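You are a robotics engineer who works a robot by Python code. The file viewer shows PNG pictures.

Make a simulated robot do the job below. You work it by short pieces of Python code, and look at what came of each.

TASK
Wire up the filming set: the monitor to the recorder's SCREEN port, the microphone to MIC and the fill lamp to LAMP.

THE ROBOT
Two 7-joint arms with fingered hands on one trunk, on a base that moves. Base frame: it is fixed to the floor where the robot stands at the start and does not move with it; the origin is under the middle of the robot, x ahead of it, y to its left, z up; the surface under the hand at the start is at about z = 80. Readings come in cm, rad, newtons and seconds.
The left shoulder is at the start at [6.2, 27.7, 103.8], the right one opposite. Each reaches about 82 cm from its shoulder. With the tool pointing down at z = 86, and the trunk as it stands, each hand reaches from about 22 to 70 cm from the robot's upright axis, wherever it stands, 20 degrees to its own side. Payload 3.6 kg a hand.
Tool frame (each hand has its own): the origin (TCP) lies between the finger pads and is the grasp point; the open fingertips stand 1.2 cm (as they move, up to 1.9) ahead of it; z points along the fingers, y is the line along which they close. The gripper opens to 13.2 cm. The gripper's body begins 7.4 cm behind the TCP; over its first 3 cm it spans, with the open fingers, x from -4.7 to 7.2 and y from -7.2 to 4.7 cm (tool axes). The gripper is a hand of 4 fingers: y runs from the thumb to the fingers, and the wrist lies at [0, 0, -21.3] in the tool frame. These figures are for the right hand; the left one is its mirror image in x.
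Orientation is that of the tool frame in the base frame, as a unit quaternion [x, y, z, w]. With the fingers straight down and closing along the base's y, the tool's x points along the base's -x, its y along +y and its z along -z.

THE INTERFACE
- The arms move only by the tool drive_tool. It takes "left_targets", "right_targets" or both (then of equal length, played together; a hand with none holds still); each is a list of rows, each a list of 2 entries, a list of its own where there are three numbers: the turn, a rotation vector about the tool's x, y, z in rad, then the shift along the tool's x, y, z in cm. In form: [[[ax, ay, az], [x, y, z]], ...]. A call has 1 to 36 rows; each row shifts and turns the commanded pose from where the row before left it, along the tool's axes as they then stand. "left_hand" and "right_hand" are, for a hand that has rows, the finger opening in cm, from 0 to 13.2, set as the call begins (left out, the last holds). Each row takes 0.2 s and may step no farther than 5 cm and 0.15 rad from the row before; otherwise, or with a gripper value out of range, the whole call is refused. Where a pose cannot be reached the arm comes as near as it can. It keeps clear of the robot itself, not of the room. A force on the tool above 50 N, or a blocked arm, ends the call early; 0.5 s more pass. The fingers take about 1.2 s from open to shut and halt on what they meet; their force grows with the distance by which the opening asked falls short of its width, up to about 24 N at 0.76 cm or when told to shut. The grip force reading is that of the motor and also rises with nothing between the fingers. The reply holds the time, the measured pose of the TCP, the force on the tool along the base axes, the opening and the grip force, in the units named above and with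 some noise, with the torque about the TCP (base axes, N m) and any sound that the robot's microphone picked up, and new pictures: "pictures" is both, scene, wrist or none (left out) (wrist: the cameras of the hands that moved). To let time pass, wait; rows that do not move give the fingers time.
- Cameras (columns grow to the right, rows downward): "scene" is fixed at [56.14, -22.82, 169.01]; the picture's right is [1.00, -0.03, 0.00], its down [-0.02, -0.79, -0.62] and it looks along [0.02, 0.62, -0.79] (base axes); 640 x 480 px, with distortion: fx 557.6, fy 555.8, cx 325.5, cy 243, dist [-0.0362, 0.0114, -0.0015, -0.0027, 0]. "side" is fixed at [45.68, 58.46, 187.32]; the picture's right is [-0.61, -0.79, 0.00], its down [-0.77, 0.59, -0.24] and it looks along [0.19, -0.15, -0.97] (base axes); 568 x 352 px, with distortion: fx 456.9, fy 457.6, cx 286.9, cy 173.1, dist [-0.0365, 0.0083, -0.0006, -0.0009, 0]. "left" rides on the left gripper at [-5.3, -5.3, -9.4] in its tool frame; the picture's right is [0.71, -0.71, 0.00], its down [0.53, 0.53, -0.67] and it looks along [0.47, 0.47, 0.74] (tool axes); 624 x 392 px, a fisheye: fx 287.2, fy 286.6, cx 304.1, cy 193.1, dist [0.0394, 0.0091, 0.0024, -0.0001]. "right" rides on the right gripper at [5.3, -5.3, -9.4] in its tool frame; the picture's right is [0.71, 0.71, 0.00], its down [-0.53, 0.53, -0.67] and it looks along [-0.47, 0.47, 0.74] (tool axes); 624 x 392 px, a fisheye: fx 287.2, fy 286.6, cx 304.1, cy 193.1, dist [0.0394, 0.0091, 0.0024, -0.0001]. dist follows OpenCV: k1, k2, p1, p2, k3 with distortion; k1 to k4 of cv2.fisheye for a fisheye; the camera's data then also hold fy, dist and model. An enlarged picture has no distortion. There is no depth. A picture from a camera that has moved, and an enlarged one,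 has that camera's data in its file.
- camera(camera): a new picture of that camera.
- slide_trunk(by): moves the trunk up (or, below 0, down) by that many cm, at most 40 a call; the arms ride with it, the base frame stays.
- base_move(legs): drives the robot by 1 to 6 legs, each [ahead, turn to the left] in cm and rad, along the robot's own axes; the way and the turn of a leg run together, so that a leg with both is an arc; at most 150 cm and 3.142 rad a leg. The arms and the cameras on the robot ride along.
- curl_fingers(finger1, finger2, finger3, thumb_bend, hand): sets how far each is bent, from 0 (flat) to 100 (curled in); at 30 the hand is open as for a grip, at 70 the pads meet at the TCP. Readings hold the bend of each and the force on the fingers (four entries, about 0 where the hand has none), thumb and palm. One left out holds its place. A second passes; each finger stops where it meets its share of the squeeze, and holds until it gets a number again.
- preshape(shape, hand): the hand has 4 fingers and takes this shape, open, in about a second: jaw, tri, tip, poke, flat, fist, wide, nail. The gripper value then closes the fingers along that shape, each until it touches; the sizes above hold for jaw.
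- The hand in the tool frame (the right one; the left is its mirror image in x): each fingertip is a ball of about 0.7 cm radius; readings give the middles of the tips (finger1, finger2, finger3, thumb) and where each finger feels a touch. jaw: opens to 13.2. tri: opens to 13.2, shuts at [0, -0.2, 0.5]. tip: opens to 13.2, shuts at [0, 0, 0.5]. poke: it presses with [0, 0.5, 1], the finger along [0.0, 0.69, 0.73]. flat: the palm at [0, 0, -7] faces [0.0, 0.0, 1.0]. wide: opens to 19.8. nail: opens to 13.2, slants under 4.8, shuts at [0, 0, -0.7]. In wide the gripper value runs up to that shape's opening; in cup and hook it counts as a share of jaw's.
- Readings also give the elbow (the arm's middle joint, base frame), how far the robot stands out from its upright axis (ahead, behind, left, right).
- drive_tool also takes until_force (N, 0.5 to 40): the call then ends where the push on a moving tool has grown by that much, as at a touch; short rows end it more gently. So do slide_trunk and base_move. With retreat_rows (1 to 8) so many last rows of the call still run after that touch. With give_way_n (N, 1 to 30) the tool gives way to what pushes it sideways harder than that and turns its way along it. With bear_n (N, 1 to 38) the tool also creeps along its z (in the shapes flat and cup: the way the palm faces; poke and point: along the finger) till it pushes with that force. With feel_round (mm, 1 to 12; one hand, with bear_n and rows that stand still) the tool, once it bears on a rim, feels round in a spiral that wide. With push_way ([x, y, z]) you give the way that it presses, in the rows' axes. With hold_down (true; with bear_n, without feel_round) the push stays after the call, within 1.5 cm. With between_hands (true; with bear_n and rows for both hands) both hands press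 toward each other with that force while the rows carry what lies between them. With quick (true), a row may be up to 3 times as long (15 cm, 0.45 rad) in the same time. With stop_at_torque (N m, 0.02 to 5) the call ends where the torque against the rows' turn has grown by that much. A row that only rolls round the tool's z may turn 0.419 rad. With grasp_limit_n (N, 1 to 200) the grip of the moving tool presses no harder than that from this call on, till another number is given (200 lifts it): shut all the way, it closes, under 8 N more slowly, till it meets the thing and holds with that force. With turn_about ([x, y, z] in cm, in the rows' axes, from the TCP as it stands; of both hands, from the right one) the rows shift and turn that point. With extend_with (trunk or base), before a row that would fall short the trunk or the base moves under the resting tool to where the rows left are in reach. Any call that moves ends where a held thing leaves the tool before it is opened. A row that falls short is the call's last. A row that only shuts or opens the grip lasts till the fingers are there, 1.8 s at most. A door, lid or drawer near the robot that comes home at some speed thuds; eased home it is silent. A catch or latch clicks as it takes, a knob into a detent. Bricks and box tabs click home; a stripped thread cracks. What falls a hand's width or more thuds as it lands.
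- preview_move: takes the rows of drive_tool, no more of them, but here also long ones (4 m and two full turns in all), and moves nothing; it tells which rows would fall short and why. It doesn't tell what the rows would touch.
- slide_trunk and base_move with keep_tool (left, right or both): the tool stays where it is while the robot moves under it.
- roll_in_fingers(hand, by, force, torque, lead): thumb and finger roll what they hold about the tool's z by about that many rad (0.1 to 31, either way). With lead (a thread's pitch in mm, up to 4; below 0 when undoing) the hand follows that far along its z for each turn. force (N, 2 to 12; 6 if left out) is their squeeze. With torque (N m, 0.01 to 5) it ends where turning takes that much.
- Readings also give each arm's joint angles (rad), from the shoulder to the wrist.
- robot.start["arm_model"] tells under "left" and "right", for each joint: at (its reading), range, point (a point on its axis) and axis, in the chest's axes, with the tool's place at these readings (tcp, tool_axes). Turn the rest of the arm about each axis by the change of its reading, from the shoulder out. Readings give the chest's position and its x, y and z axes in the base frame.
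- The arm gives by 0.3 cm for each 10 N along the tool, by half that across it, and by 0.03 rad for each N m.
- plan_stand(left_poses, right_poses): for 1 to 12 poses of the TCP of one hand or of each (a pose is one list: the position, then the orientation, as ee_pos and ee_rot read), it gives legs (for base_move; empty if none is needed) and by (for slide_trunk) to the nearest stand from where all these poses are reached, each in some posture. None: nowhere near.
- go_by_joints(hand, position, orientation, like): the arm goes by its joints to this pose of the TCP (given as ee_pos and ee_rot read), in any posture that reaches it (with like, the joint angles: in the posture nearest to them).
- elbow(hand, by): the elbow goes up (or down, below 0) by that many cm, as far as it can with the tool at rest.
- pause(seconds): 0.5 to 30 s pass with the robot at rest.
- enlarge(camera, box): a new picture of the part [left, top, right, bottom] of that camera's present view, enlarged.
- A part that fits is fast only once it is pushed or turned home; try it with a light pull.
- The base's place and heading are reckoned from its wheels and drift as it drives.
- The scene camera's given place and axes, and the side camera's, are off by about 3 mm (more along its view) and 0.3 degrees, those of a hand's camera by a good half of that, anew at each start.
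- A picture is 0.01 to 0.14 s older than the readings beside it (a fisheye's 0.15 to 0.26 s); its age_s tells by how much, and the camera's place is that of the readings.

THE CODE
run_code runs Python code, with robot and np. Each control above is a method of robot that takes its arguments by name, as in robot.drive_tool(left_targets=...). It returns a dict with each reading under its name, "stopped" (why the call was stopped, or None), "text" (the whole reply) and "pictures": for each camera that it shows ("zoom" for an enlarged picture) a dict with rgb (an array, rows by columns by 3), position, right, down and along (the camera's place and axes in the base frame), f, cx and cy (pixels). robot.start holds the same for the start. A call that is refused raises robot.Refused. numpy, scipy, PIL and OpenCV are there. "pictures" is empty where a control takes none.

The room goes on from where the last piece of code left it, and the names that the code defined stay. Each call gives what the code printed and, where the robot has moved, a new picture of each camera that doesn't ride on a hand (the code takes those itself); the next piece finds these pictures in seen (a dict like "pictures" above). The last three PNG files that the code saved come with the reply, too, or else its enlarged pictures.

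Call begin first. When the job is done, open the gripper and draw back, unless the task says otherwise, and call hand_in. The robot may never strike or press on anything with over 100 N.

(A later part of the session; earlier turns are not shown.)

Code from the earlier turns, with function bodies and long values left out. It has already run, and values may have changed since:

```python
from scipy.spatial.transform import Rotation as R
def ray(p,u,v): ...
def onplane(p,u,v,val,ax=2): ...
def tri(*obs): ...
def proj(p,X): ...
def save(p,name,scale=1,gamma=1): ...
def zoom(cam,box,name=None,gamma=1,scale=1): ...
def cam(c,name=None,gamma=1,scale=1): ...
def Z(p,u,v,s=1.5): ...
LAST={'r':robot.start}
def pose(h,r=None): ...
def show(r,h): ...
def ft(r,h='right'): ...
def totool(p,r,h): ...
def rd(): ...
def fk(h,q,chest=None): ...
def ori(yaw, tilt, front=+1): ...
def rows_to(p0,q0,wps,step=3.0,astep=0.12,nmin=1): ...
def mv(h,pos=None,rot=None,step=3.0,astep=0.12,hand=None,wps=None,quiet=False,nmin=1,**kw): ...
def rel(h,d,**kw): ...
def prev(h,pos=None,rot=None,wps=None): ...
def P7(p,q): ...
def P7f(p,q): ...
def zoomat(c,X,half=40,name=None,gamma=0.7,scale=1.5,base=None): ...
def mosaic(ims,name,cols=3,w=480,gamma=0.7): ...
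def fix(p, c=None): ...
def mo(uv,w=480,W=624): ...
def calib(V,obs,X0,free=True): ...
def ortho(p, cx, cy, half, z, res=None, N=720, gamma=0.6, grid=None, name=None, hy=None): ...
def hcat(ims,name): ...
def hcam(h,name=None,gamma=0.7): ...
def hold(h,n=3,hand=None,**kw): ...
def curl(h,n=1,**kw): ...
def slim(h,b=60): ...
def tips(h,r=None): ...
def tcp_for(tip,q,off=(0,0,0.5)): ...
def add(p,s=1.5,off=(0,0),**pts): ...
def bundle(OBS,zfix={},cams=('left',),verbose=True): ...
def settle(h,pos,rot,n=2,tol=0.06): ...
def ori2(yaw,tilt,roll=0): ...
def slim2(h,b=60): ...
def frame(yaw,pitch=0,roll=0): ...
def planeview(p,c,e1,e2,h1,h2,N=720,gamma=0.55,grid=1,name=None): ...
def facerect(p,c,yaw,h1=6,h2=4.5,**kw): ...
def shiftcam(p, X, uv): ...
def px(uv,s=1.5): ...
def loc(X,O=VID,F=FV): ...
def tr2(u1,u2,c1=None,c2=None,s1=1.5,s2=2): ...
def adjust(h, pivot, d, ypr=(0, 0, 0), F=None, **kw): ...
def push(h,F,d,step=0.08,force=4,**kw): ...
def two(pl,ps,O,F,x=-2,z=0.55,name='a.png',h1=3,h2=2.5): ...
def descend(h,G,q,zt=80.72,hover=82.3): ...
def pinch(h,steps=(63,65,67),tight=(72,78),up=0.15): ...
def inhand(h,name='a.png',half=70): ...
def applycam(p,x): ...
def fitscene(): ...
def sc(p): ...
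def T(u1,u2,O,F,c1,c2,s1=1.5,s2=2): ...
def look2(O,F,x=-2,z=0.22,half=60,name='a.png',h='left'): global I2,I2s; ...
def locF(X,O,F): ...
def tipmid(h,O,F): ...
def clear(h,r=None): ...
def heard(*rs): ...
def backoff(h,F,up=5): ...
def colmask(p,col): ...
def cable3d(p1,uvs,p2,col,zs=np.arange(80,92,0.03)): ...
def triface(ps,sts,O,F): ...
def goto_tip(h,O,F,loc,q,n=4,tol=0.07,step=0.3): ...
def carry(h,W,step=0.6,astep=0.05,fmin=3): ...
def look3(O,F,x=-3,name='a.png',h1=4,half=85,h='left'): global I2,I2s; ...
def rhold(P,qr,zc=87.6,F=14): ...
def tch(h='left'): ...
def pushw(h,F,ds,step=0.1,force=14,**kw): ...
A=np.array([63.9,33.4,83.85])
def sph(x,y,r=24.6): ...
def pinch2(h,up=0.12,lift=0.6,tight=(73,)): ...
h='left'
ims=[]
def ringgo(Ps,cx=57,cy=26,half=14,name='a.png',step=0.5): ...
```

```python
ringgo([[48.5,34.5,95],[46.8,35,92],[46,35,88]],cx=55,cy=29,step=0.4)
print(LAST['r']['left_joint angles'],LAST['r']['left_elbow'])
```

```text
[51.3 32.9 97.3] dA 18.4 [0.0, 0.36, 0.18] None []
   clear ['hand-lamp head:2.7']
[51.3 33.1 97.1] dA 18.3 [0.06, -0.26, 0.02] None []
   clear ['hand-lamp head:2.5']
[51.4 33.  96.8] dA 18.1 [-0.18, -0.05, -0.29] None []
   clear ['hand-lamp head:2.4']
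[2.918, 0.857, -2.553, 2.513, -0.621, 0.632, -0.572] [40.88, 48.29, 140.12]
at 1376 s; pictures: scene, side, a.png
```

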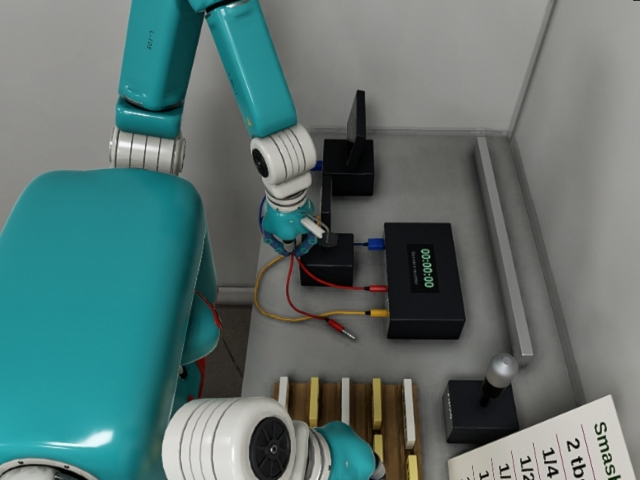

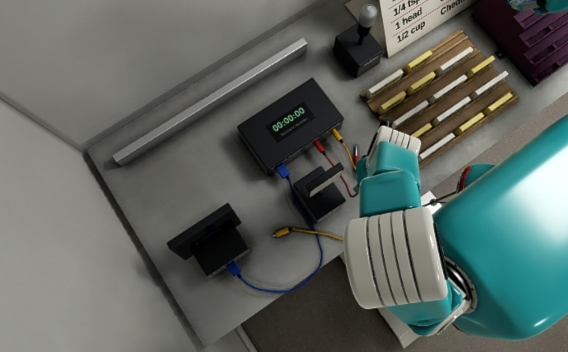

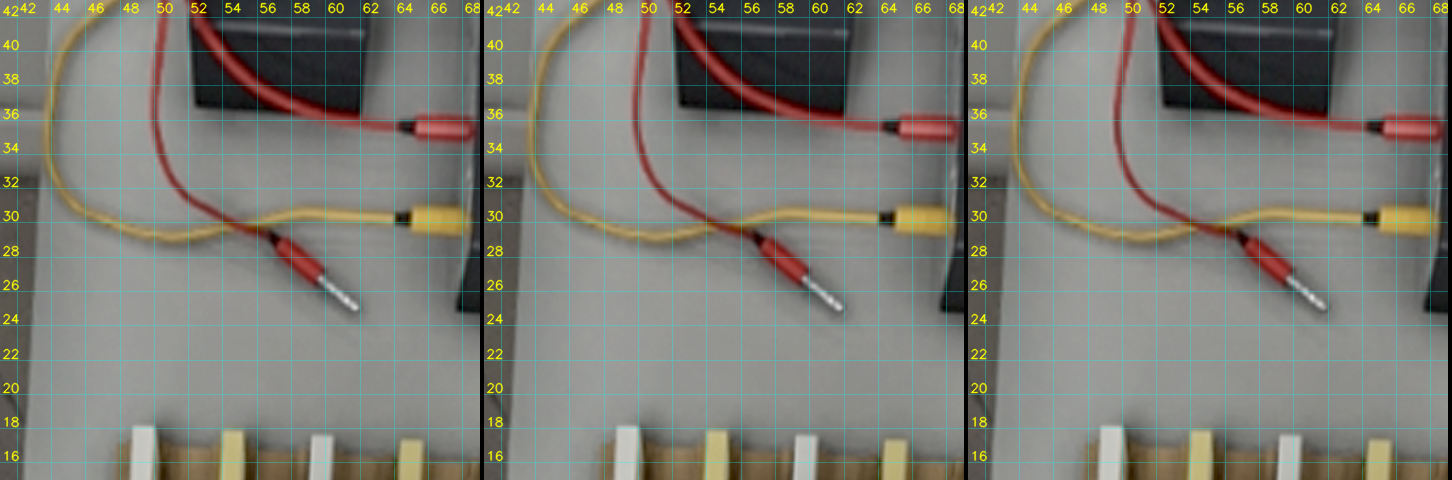

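```python
q0=ori2(-92,0)
def lean(q,az,deg):
    a=np.array([np.cos(np.radians(az)),np.sin(np.radians(az)),0]);return R.from_rotvec(np.cross([0,0,1.],a)*np.radians(deg))*q
W=[([50.5,32.5,96],lean(q0,-55,12)),([48.5,33,93.5],lean(q0,-55,24)),([47,33.5,90],lean(q0,-55,32)),([46.3,33.5,87],lean(q0,-55,35))]
print(W[-1][1].apply([0,0,-21.3]))
r=prev(h,wps=W)
print(LAST['r']['text'])
```

```text
[  7.007 -10.008  17.448]
every row is in reach
left fingertips at the last pose, as now bent (base frame): [[46.8, 33.8, 86.2], [46.9, 31.9, 88.5], [45.6, 33.6, 86.9], [47.8, 33.7, 91.2]]
t: 1376.0
left_ee_pos: [51.35, 33.0, 96.83]
left_ee_rot: [0.021, 1.0, 0.002, -0.004]
left_contact_force: [0.1, 0.3, 0.9]
left_mean force: [-0.18, -0.05, -0.29]
left_ft_torque: [-0.02, -0.04, -0.06]
left_grip_width: 3.47
left_grasp_force: 0.0
left_shape: fingers
left_bend: [70.0, 87.0, 71.0, 100.0]
left_finger forces: [0.1, 0.0, 0.0, 0.0, 0.0, 0.0]
left_fingertips: [[-0.84, 0.04, 0.41], [0.03, -0.62, -2.12], [0.66, -0.04, 0.28], [0.03, 2.32, -3.89]]
left_joint angles: [2.918, 0.857, -2.553, 2.513, -0.621, 0.632, -0.572]
left_elbow: [40.88, 48.29, 140.12]
right_ee_pos: [60.95, -8.05, 112.58]
right_ee_rot: [0.737, -0.617, 0.178, -0.212]
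right_contact_force: [0.1, -0.6, 0.3]
right_mean force: [0.03, 0.14, 0.19]
right_ft_torque: [0.0, 0.04, 0.01]
right_grip_width: 3.51
right_grasp_force: 0.0
right_shape: fingers
right_bend: [70.0, 87.0, 70.0, 100.0]
right_finger forces: [0.0, 0.1, 0.1, 0.1, 0.0, 0.0]
right_fingertips: [[0.65, 0.02, 0.46], [-0.04, -0.58, -2.3], [-0.69, 0.06, 0.47], [-0.03, 2.34, -3.7]]
right_joint angles: [1.735, 1.361, -0.761, 2.318, -1.358, 1.665, 1.21]
right_elbow: [45.4, -36.83, 121.27]
trunk travel left (down, up): [-35.4, 32.2]
robot x, y, heading: [25.06, 15.38, -0.043]
stands out: [39.2, 25.2, 40.8, 58.0]
chest position: [26.33, 15.0, 107.61]
chest axes: [[0.9971, -0.0447, -0.0613], [0.0448, 0.999, 0.0], [0.0612, -0.0028, 0.9981]]
at 1376 s; pictures: scene, side
```

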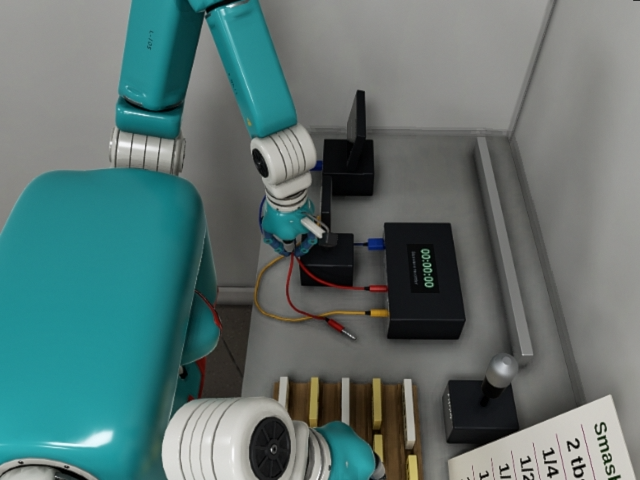

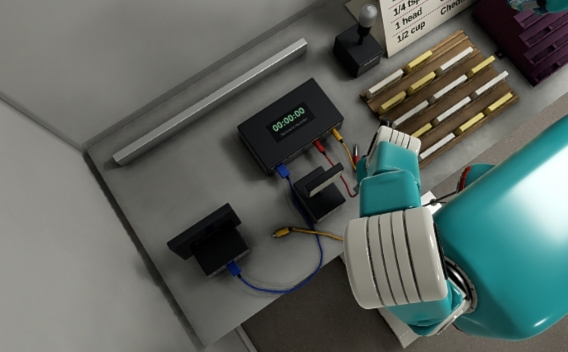

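```python
def ringgo2(W,cx=55,cy=29,half=14,name='a.png',step=0.4):
    ims=[]
    for P,q in W:
        r=mv(h,P,q,step=step,astep=0.04,until_force=4,quiet=True);rd();p=pose(h)[0];print(np.round(p,1),'dA',round(np.linalg.norm(p-A),1),LAST['r'][h+'_mean force'],r['stopped'],heard(r,LAST['r']),LAST['r'][h+'_elbow']);clear(h)
        ims.append(ortho(sc(cam('scene')),cx,cy,half,80.6,N=480,grid=2))
        if r['stopped']: break
    hcat(ims[-3:],name)
ringgo2(W[:3])
```

```text
[50.4 32.5 96. ] dA 18.2 [-0.46, 0.05, -0.11] None [] [44.81, 46.11, 138.58]
   clear ['hand-lamp head:3.1']
[48.6 32.9 93.4] dA 18.0 [-0.05, 0.1, -0.21] None [] [50.65, 43.97, 135.44]
   clear ['hand-lamp head:3.9']
[47.  33.5 90. ] dA 18.0 [-0.37, -0.47, -0.02] None [] [53.76, 40.11, 132.34]
   clear ['hand-lamp head:4.8']
at 1384 s; pictures: scene, side, a.png
```

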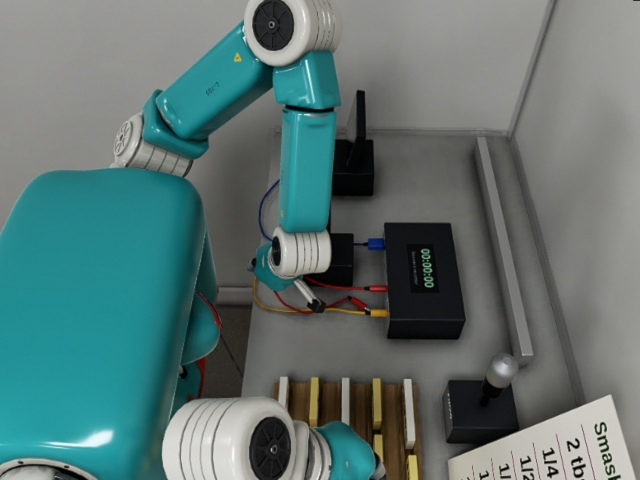

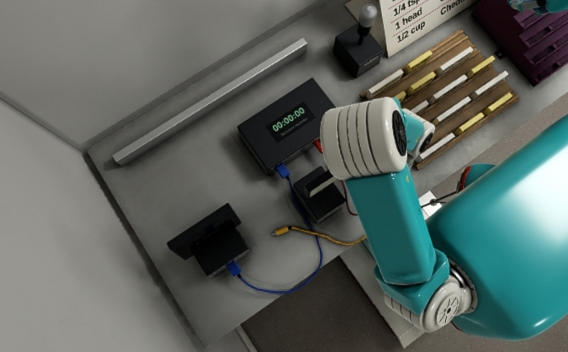

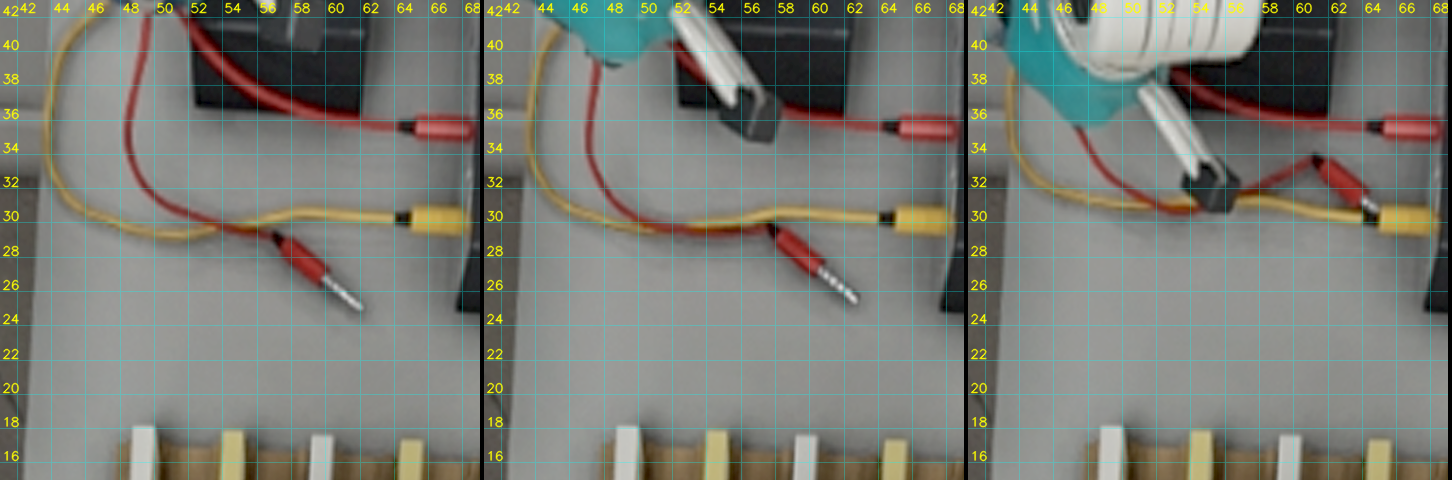

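```python
ringgo2([W[1],([49.8,31,97],lean(q0,-55,14)),([51.5,28,99.3],lean(q0,-55,8))],cx=56,cy=28)
```

```text
[48.5 32.8 93.4] dA 18.2 [-0.11, -0.26, -0.24] None [] [50.73, 44.18, 135.11]
   clear ['hand-lamp head:3.9']
[49.8 31.  97.2] dA 19.5 [0.26, -0.35, -0.12] None [] [48.29, 48.98, 136.19]
   clear ['hand-lamp head:4.8']
[51.4 28.  99.2] dA 20.5 [-0.19, -0.04, -0.39] None [] [47.82, 49.21, 136.72]
   clear []
at 1394 s; pictures: scene, side, a.png
```

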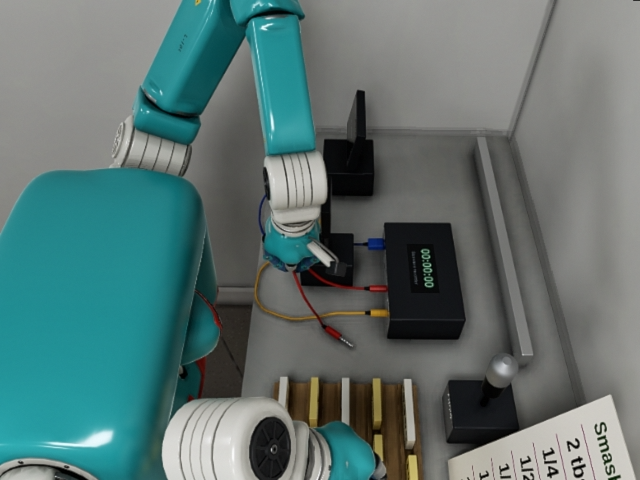

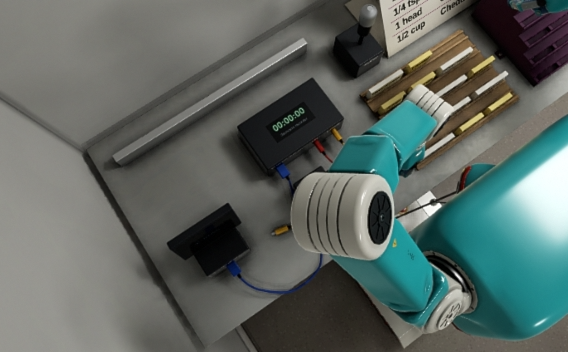

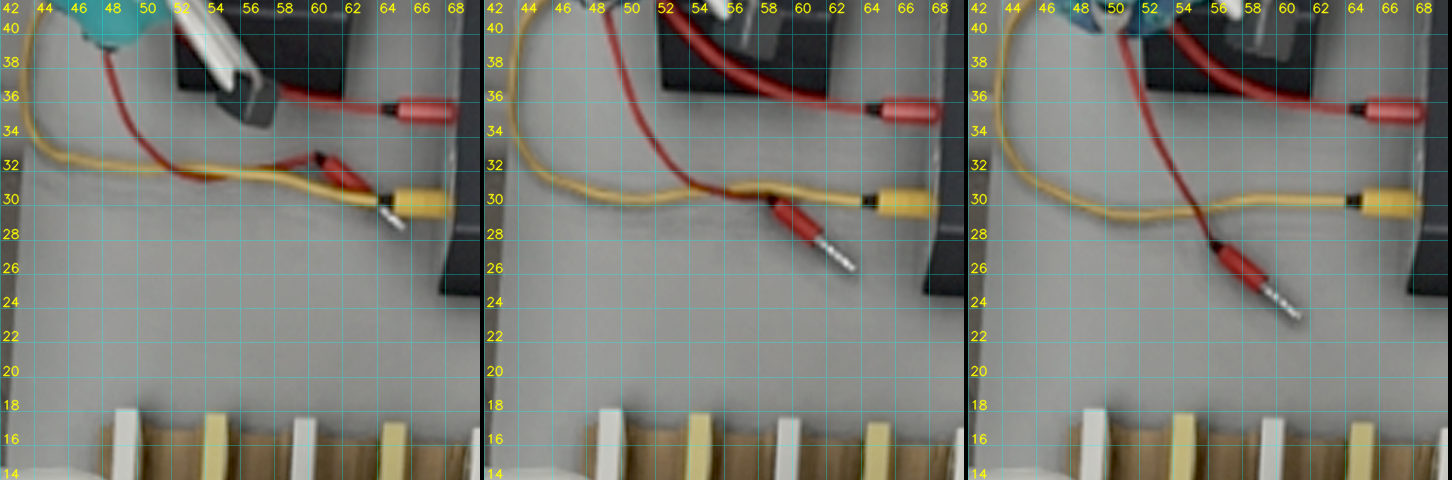

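```python
ringgo2([([51.2,25.2,99.8],lean(q0,-55,4))],cx=56,cy=28,name='b.png')
ims=[ortho(sc(cam('scene')),55,28,16,80.6,N=480,grid=2)]
for b in (62,54):
    r=curl(h,1,finger1=b,finger3=b);r2=rd();ft(r2,h);print(heard(r,r2))
    ims.append(ortho(sc(cam('scene')),55,28,16,80.6,N=480,grid=2))
hcat(ims,'a.png')
```

```text
[51.3 25.3 99.8] dA 21.9 [0.12, -0.04, -0.54] None [] [47.31, 47.9, 136.9]
   clear []
fingers [[-2.02, 0.04, 0.44], [0.0, -0.63, -2.14], [1.98, -0.04, 0.49], [0.05, 2.36, -3.84]] [62.0, 86.0, 62.0, 100.0] 3.87 [0.0, 0.1, 0.0, 0.0, 0.0, 0.1] 0.1
[]
fingers [[-3.3, -0.03, 0.48], [0.0, -0.63, -2.14], [3.37, -0.01, 0.48], [-0.02, 2.44, -3.77]] [54.0, 87.0, 54.0, 100.0] 4.48 [0.0, 0.0, 0.0, 0.0, 0.0, 0.0] 0.1
[]
at 1400 s; pictures: scene, side, b.png, a.png
```

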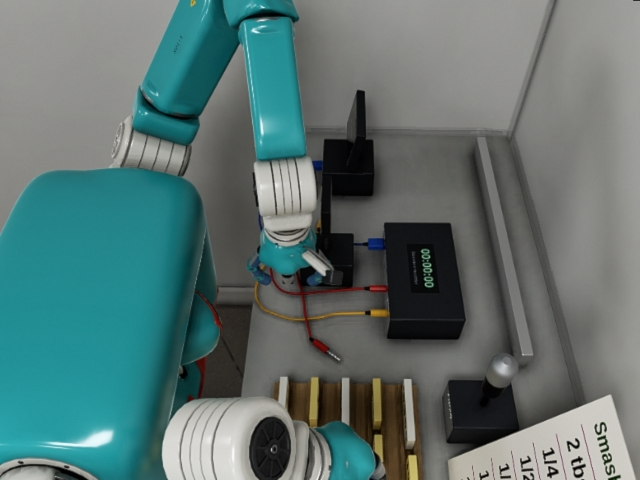

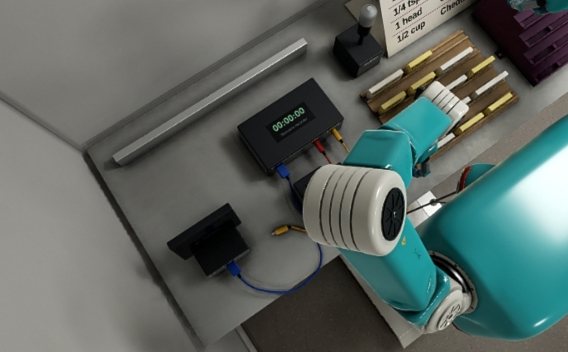

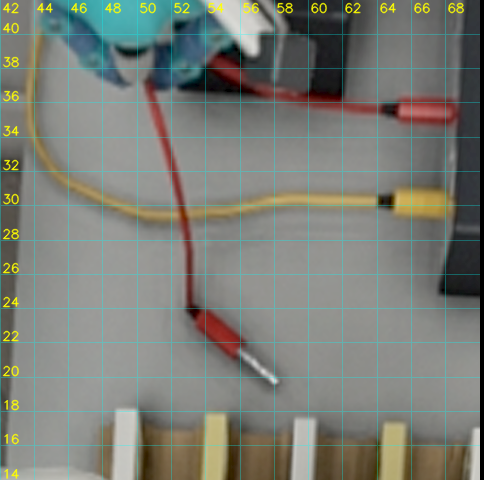

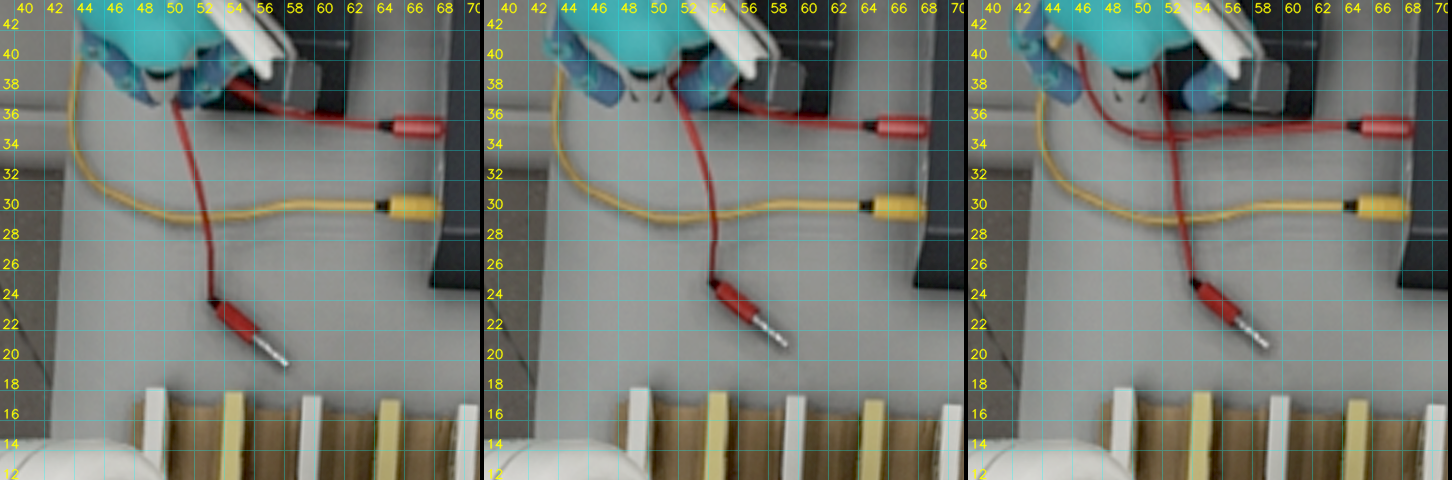

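```python
r=mv(h,[54,24,104],lean(q0,-55,4),step=1,until_force=4);clear(h)
r=mv(h,[58,22,104],ori2(-42,0),step=1,astep=0.08,until_force=4);clear(h)
rd()
pl=hcam(h,'l.png')
ps=sc(cam('scene'));ortho(ps,60,30,20,80.6,name='o1.png',grid=2)
```

```text
t=1402.9 left pos [ 53.93  23.95 103.97] z [-0.039  0.055 -0.998] y [0.035 0.998 0.053] F [-0.6, -0.3, 0.0] w 4.49 g 0.0 elb [47.16, 48.25, 137.12] stop None
   clear []
t=1405.5 left pos [ 58.24  22.18 104.  ] z [ 0.002  0.001 -1.   ] y [-0.745  0.667 -0.001] F [0.6, 0.6, 0.4] w 4.47 g 0.1 elb [47.08, 46.15, 137.81] stop None
   clear []
at 1406 s; pictures: scene, side, l.png, o1.png
```

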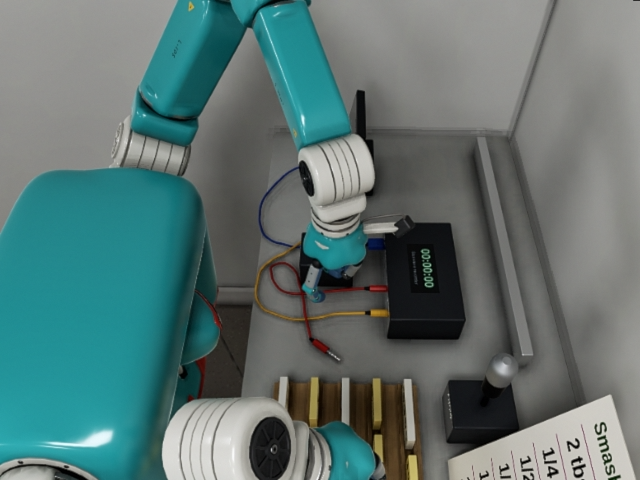

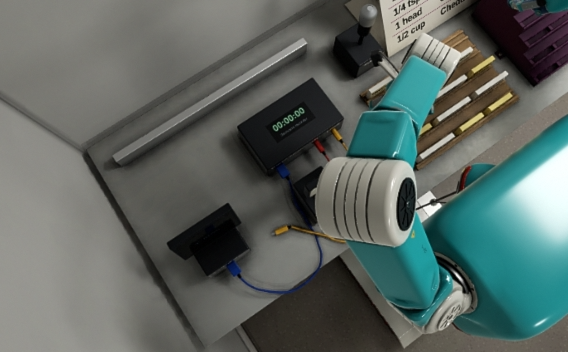

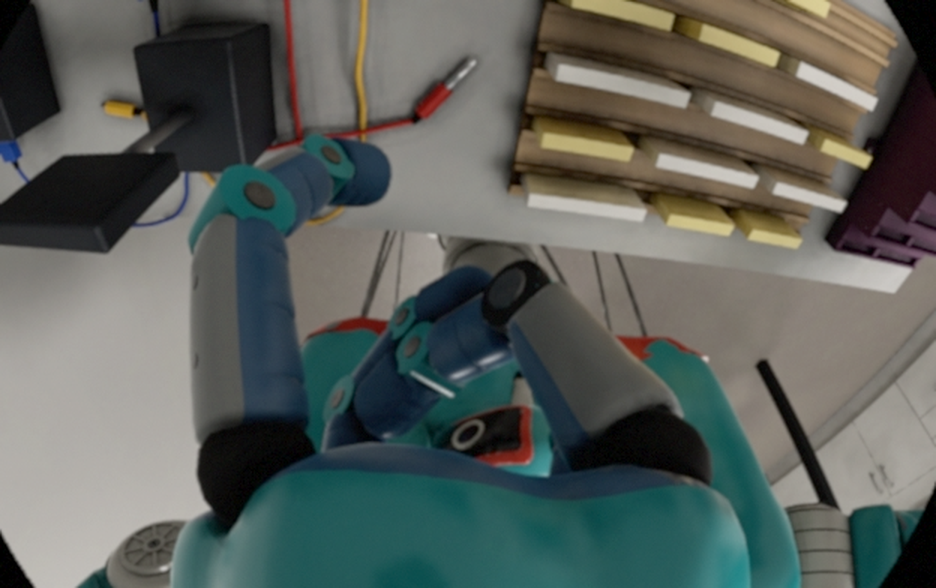

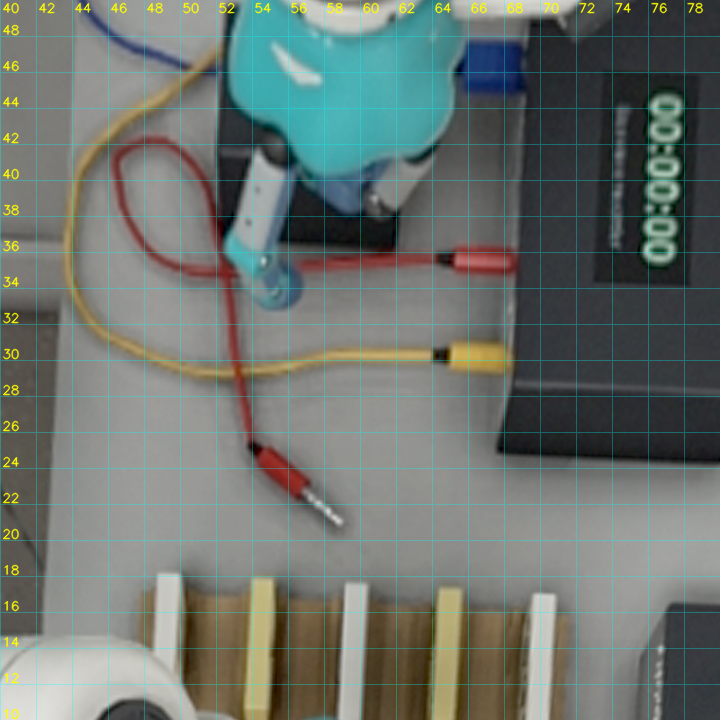

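```python
r=mv(h,[66,18,108],ori2(-45,0),step=1.5,until_force=4);clear(h)
r=robot.preshape(shape='jaw',hand=h);LAST['r']=r
hold(h,8,hand=7);ft(LAST['r'],h)
prev(h,wps=[([80.35,9.65,108],ori2(-45,0)),([80.35,9.65,98],ori2(-45,0)),([82.1,12.9,99],ori2(-65,0))])
r=mv(h,[77,13,108],ori2(-45,0),step=1.5,until_force=4);clear(h);rd()
pl=hcam(h,'l.png')
```

```text
t=1410.6 left pos [ 65.88  17.86 108.04] z [-0.004 -0.006 -1.   ] y [-0.707  0.707 -0.001] F [0.2, -0.4, -0.4] w 4.46 g 0.1 elb [50.79, 42.02, 135.28] stop None
   clear []
jaw [[-4.08, 0.07, 0.46], [-0.01, 4.21, 0.52], [4.21, 0.0, 0.49], [-0.02, -4.21, 0.49]] [49.0, 49.0, 49.0, 49.0] 6.99 [0.0, 0.0, 0.1, 0.1, 0.0, 0.0] 0.1
left hand would fall short: row 4 (row 4: the arm would meet the robot's body; short by 3.5 cm and 0.0 rad; another posture of the arm reaches the last pose; with extend_with the robot looks for a place from which the rows are in reach)
left fingertips at the last pose, as now bent (base frame): [[85.9, 14.7, 98.4], [80.4, 16.8, 98.4], [78.3, 11.2, 98.4], [83.9, 9.2, 98.4]]
t=1419.7 left pos [ 76.99  13.2  107.84] z [-0.004 -0.002 -1.   ] y [-0.706  0.708  0.002] F [0.2, 1.1, -0.5] w 6.99 g 0.0 elb [56.12, 33.12, 127.37] stop None
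   clear []
at 1420 s; pictures: scene, side, l.png
```

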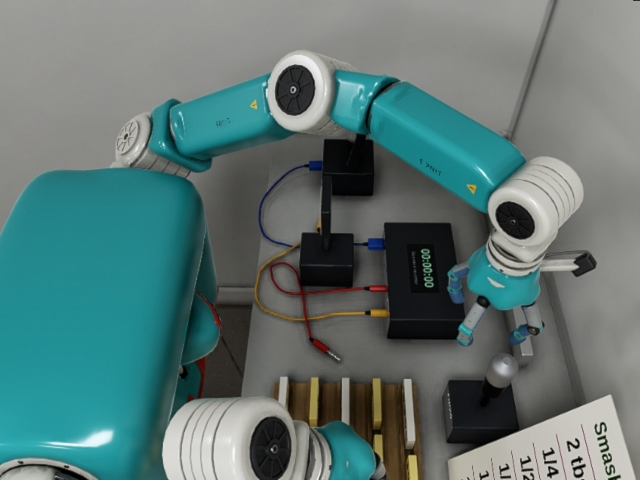

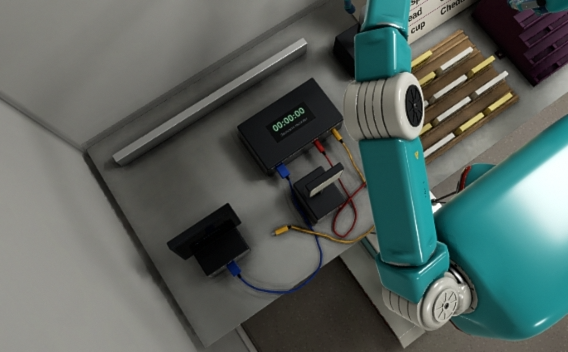

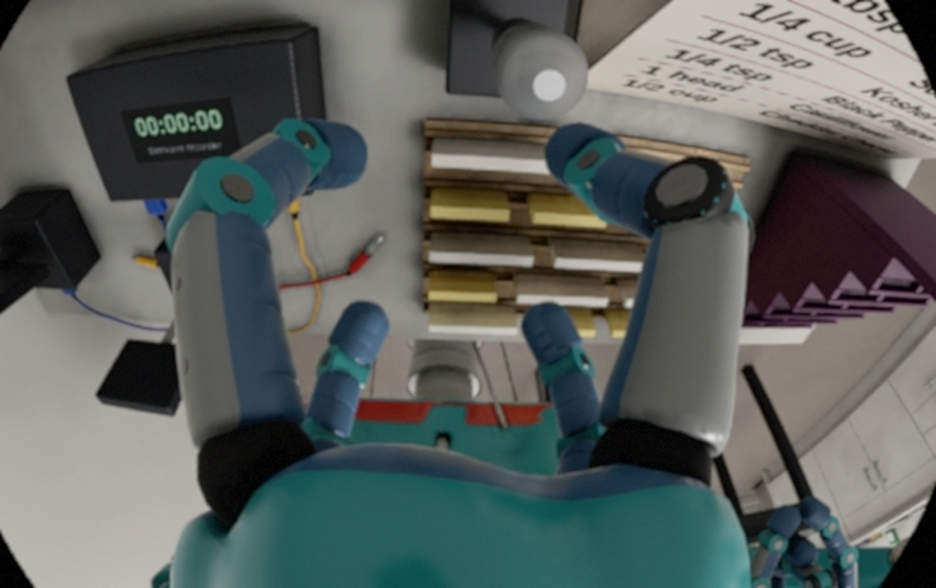

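```python
prev(h,wps=[([80.35,9.65,108],ori2(-45,0))])
prev(h,wps=[([80.35,9.65,108],ori2(-45,0)),([80.35,9.65,98],ori2(-45,0)),([82.1,12.9,99],ori2(-65,0))])
prev(h,wps=[([70,18,100],ori2(-23,7)),([72.5,17,84.8],ori2(-23,7)),([76,15.5,84.8],ori2(-23,7))])
zs=sc(zoomat('scene',[80,10,92],70,'z.png'))
zl=zoomat(h,[80,10,95],90,'zl.png')
print(LAST['r']['left_joint angles'])
```

```text
left hand would fall short: row 1 (row 1: the arm would meet the robot's body; short by 3.4 cm and 0.0 rad; no clear posture reaches the last pose from here; it does with the base 10.0 cm ahead and 0.0 to the left; it does with the tool turned by [-0.367, -0.367, 0.0] rad about the base axes; with extend_with the robot looks for a place from which the rows are in reach)
left fingertips at the last pose, as now bent (base frame): [[83.3, 12.4, 107.7], [77.5, 12.5, 107.7], [77.5, 6.5, 107.7], [83.4, 6.5, 107.7]]
left hand would fall short: row 1 (row 1: the arm would meet the robot's body; short by 3.4 cm and 0.0 rad; another posture of the arm reaches the last pose; with extend_with the robot looks for a place from which the rows are in reach)
left fingertips at the last pose, as now bent (base frame): [[86.0, 14.5, 98.7], [80.5, 16.6, 98.7], [78.4, 11.0, 98.7], [84.0, 9.0, 98.7]]
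every row is in reach
left fingertips at the last pose, as now bent (base frame): [[77.8, 19.1, 84.5], [72.4, 17.0, 84.0], [74.6, 11.5, 84.5], [80.1, 13.7, 85.0]]
[2.283, 0.318, -1.967, 0.822, -0.632, 1.56, 0.04]
at 1420 s; pictures: scene, side, z.png, zl.png
```

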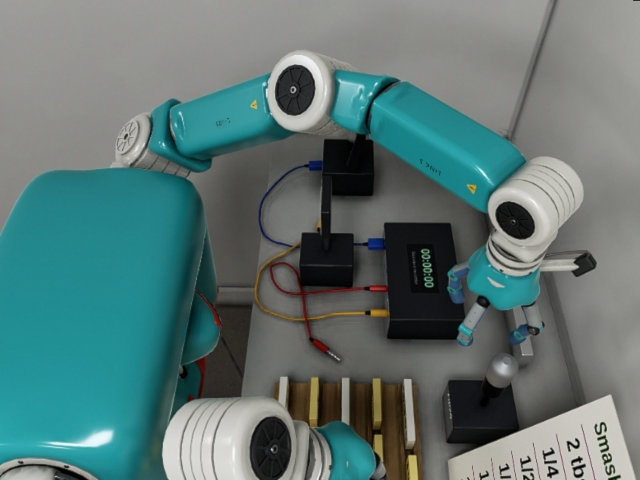

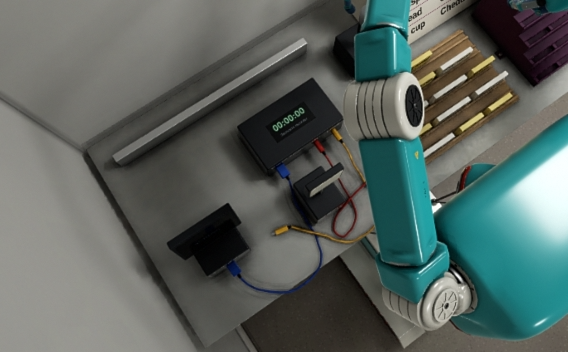

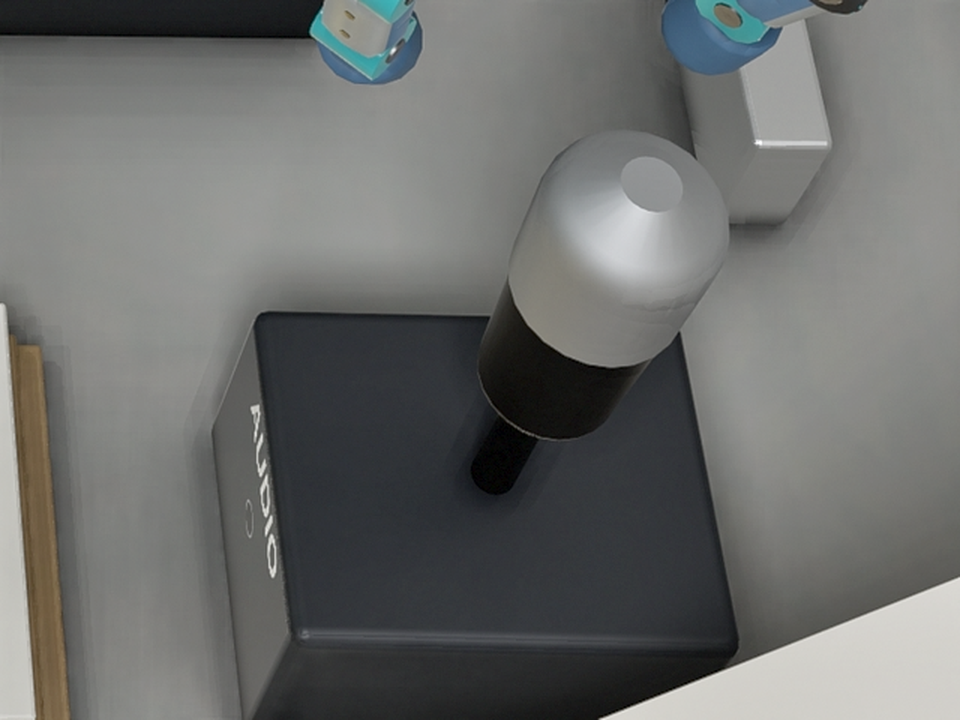

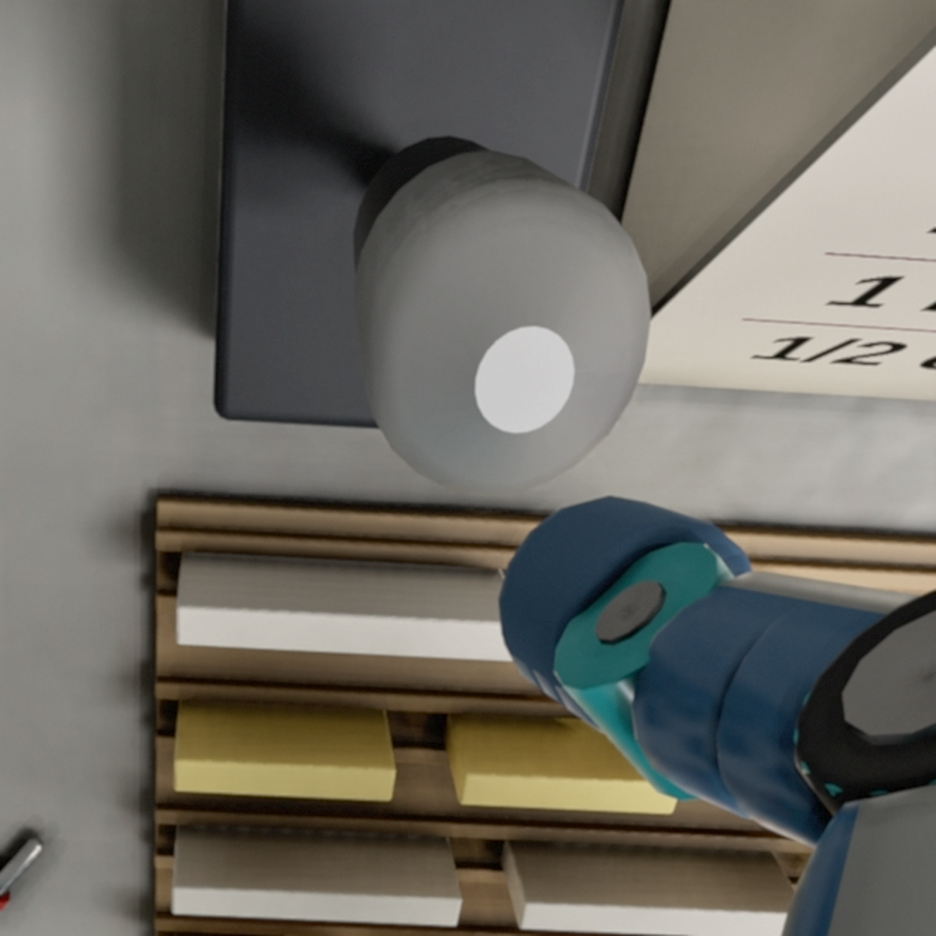

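```python
X,res=tri((zs,652/1.5,184/1.5),(fix(zl),524/1.5,379/1.5));print(X,res)
for uv in [(255,312),(296,641),(738,651),(680,322),(495,472)]: print(onplane(zs,uv[0]/1.5,uv[1]/1.5,86.7))
prev(h,wps=[([77,13,104],ori2(-45,0)),([77,13,98],ori2(-45,0)),([80.35,9.65,98],ori2(-45,0)),([82.1,12.9,99],ori2(-65,0))])
r=mv(h,[60,24,108],ori2(-45,0),step=2,until_force=4);clear(h)
prev('right',wps=[([68,4,113],ori2(45,10)),([80.35,9.65,110],ori2(45,0)),([80.35,9.65,98],ori2(45,0)),([82.1,12.9,99],ori2(25,0)),([82.1,12.9,107],ori2(25,0))])
```

```text
[ 80.338   9.642 101.258] [0.07, 0.07]
[75.694 13.714 86.7  ]
[75.303  5.983 86.7  ]
[84.963  5.449 86.7  ]
[85.523 13.141 86.7  ]
[80.479  9.681 86.7  ]
every row is in reach
left fingertips at the last pose, as now bent (base frame): [[86.0, 14.5, 98.7], [80.5, 16.6, 98.7], [78.4, 11.0, 98.7], [84.0, 9.0, 98.7]]
t=1428.7 left pos [ 60.25  23.76 107.92] z [-0.001 -0.003 -1.   ] y [-0.706  0.708 -0.001] F [-0.3, -0.9, -0.4] w 6.99 g 0.0 elb [46.84, 48.37, 137.11] stop None
   clear []
right hand would fall short: row 15, 16 (row 15: the arm would meet the robot's body; short by 1.8 cm and 0.0 rad; the last pose is in reach with the trunk moved by 10.0 cm; with extend_with the robot looks for a place from which the rows are in reach)
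right fingertips at the last pose, as now bent (base frame): [[82.3, 12.2, 106.5], [82.6, 13.1, 109.3], [81.7, 13.5, 106.5], [79.8, 11.8, 110.8]]
at 1429 s; pictures: scene, side
```

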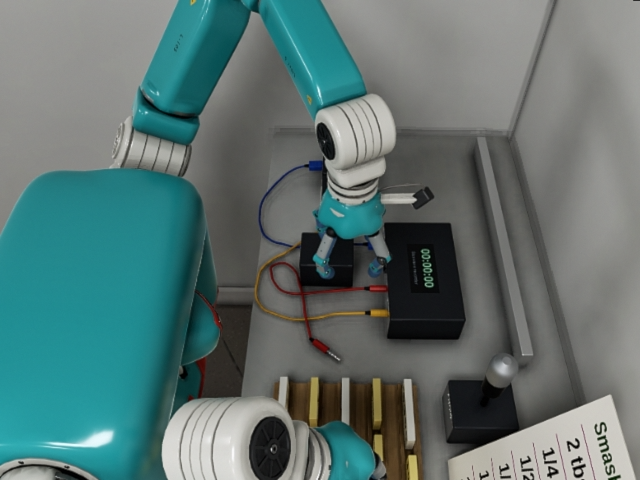

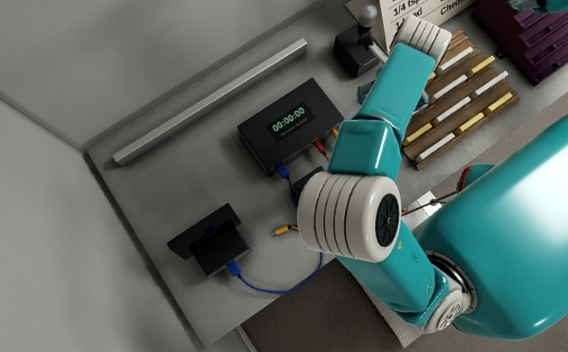

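```python
qm=ori2(-45,0);MC0=np.array([80.36,9.65])
Wm=[([74,15,106],lean(qm,145,10)),([80.3,9.7,104.5],lean(qm,145,12)),([*MC0,100],lean(qm,145,5)),([*MC0,97.5],qm)]
r=prev(h,wps=Wm)
if 'every row' in r['text']:
    for w in Wm:
        r=mv(h,*w,step=1.2 if w is Wm[0] else 0.5,astep=0.05,until_force=3);clear(h)
        if r['stopped']: break
    rd();show(LAST['r'],h);print(LAST['r']['left_joint angles'])
    pl=hcam(h,'l.png')
```

```text
every row is in reach
left fingertips at the last pose, as now bent (base frame): [[83.2, 12.7, 97.3], [77.3, 12.7, 97.2], [77.4, 6.8, 97.2], [83.3, 6.8, 97.2]]
t=1435.8 left pos [ 73.85  15.05 106.1 ] z [ 0.149 -0.096 -0.984] y [-0.692  0.701 -0.173] F [0.5, 0.1, 0.0] w 6.99 g 0.1 elb [53.59, 39.88, 132.33] stop None
   clear []
t=1439.8 left pos [ 80.5    9.57 104.47] z [ 0.161 -0.114 -0.98 ] y [-0.69   0.697 -0.195] F [-0.3, -0.8, -0.2] w 6.99 g 0.1 elb [56.88, 33.31, 126.05] stop None
   clear ['hand-mic:5.8', 'hand-sign:3.4']
t=1442.2 left pos [ 80.21   9.81 100.17] z [ 0.081 -0.055 -0.995] y [-0.706  0.702 -0.096] F [-1.1, 1.2, -0.4] w 6.99 g 0.1 elb [57.68, 31.18, 123.13] stop None
   clear ['hand-mic:1.6', 'hand-sign:2.6', 'cam-sign:5.2']
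t=1444.6 left pos [80.38  9.6  97.4 ] z [-0.005 -0.004 -1.   ] y [-0.703  0.711  0.   ] F [-0.6, 0.6, 1.0] w 6.99 g 0.1 elb [59.03, 29.35, 116.42] stop None
   clear ['wrist-sign:5.4', 'hand-mic:-1.0', 'hand-sign:2.0', 'cam-mic:5.5', 'cam-sign:4.5']
t=1445.1 left pos [80.38  9.58 97.43] z [-0.    -0.004 -1.   ] y [-0.703  0.711 -0.003] F [0.0, 1.1, -0.2] w 6.99 g 0.1 elb [59.03, 29.35, 116.42] stop None
[1.965, 0.113, -1.585, 0.536, -1.115, 1.6, 0.052]
at 1445 s; pictures: scene, side, l.png
```

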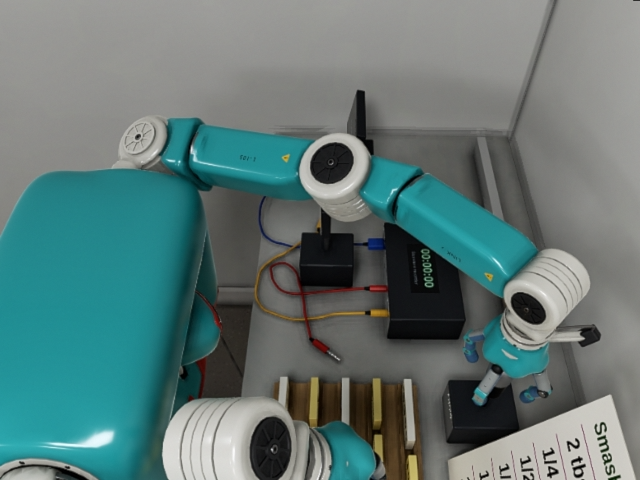

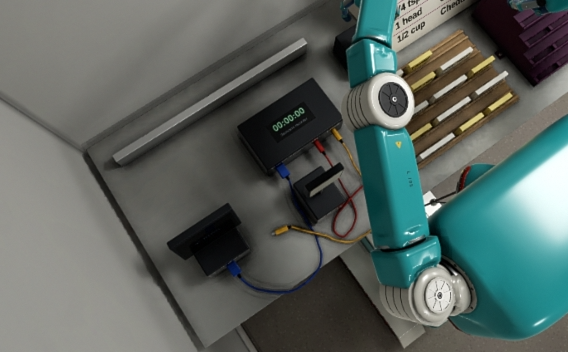

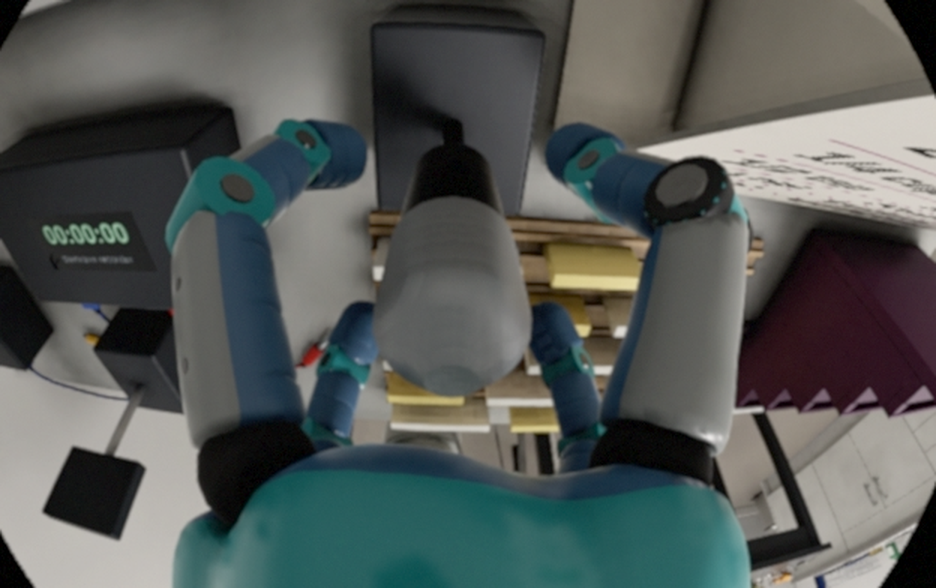

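```python
hold(h,1,grasp_limit_n=200)
for i in range(4):
    r=hold(h,6,hand=0);ft(r,h)
    if r[h+'_grasp_force']>22: break
rd();show(LAST['r'],h)
P0m,Q0m=pose(h)
for i in range(4):
    r=rel(h,[0,0,0.35],step=0.12,quiet=True);r2=rd();print(np.round(pose(h)[0],2),r2[h+'_mean force'],r2[h+'_finger forces'],r['stopped'],heard(r,r2))
clear(h)
z=zoomat('scene',[80,10,88],70,'z.png')
```

```text
jaw [[-2.24, 0.0, 0.5], [0.04, 2.11, 0.5], [1.99, 0.04, 0.4], [0.01, -1.99, 0.5]] [61.0, 61.0, 62.0, 61.0] 3.06 [13.8, 13.8, 13.8, 0.1, 14.7, 0.1] 16.8
jaw [[-2.23, 0.01, 0.46], [0.04, 2.11, 0.5], [1.99, 0.04, 0.4], [0.01, -1.99, 0.5]] [62.0, 62.0, 63.0, 61.0] 2.98 [19.9, 20.3, 19.1, 0.0, 21.1, 0.0] 24.2
t=1450.0 left pos [80.38  9.65 97.26] z [-0.003 -0.003 -1.   ] y [-0.703  0.711 -0.   ] F [-1.2, 0.8, -3.4] w 2.98 g 24.0 elb [59.14, 29.54, 116.62] stop None
[80.44  9.71 97.26] [-0.18, -0.23, -9.86] [21.3, 22.1, 19.5, 0.0, 21.9, 0.0] None []
[80.44  9.65 97.72] [0.13, 0.6, -16.0] [21.6, 22.2, 19.6, 0.0, 21.8, 0.1] None []
[80.31  9.61 98.53] [0.35, -0.17, -15.85] [21.9, 22.3, 20.3, 0.1, 21.7, 0.0] None []
[80.29  9.58 98.74] [0.11, -0.3, -15.34] [21.9, 22.3, 20.4, 0.0, 21.6, 0.0] None []
   clear ['hand-mic:0.1', 'hand-sign:1.9', 'cam-sign:4.4']
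at 1457 s; pictures: scene, side, z.png
```

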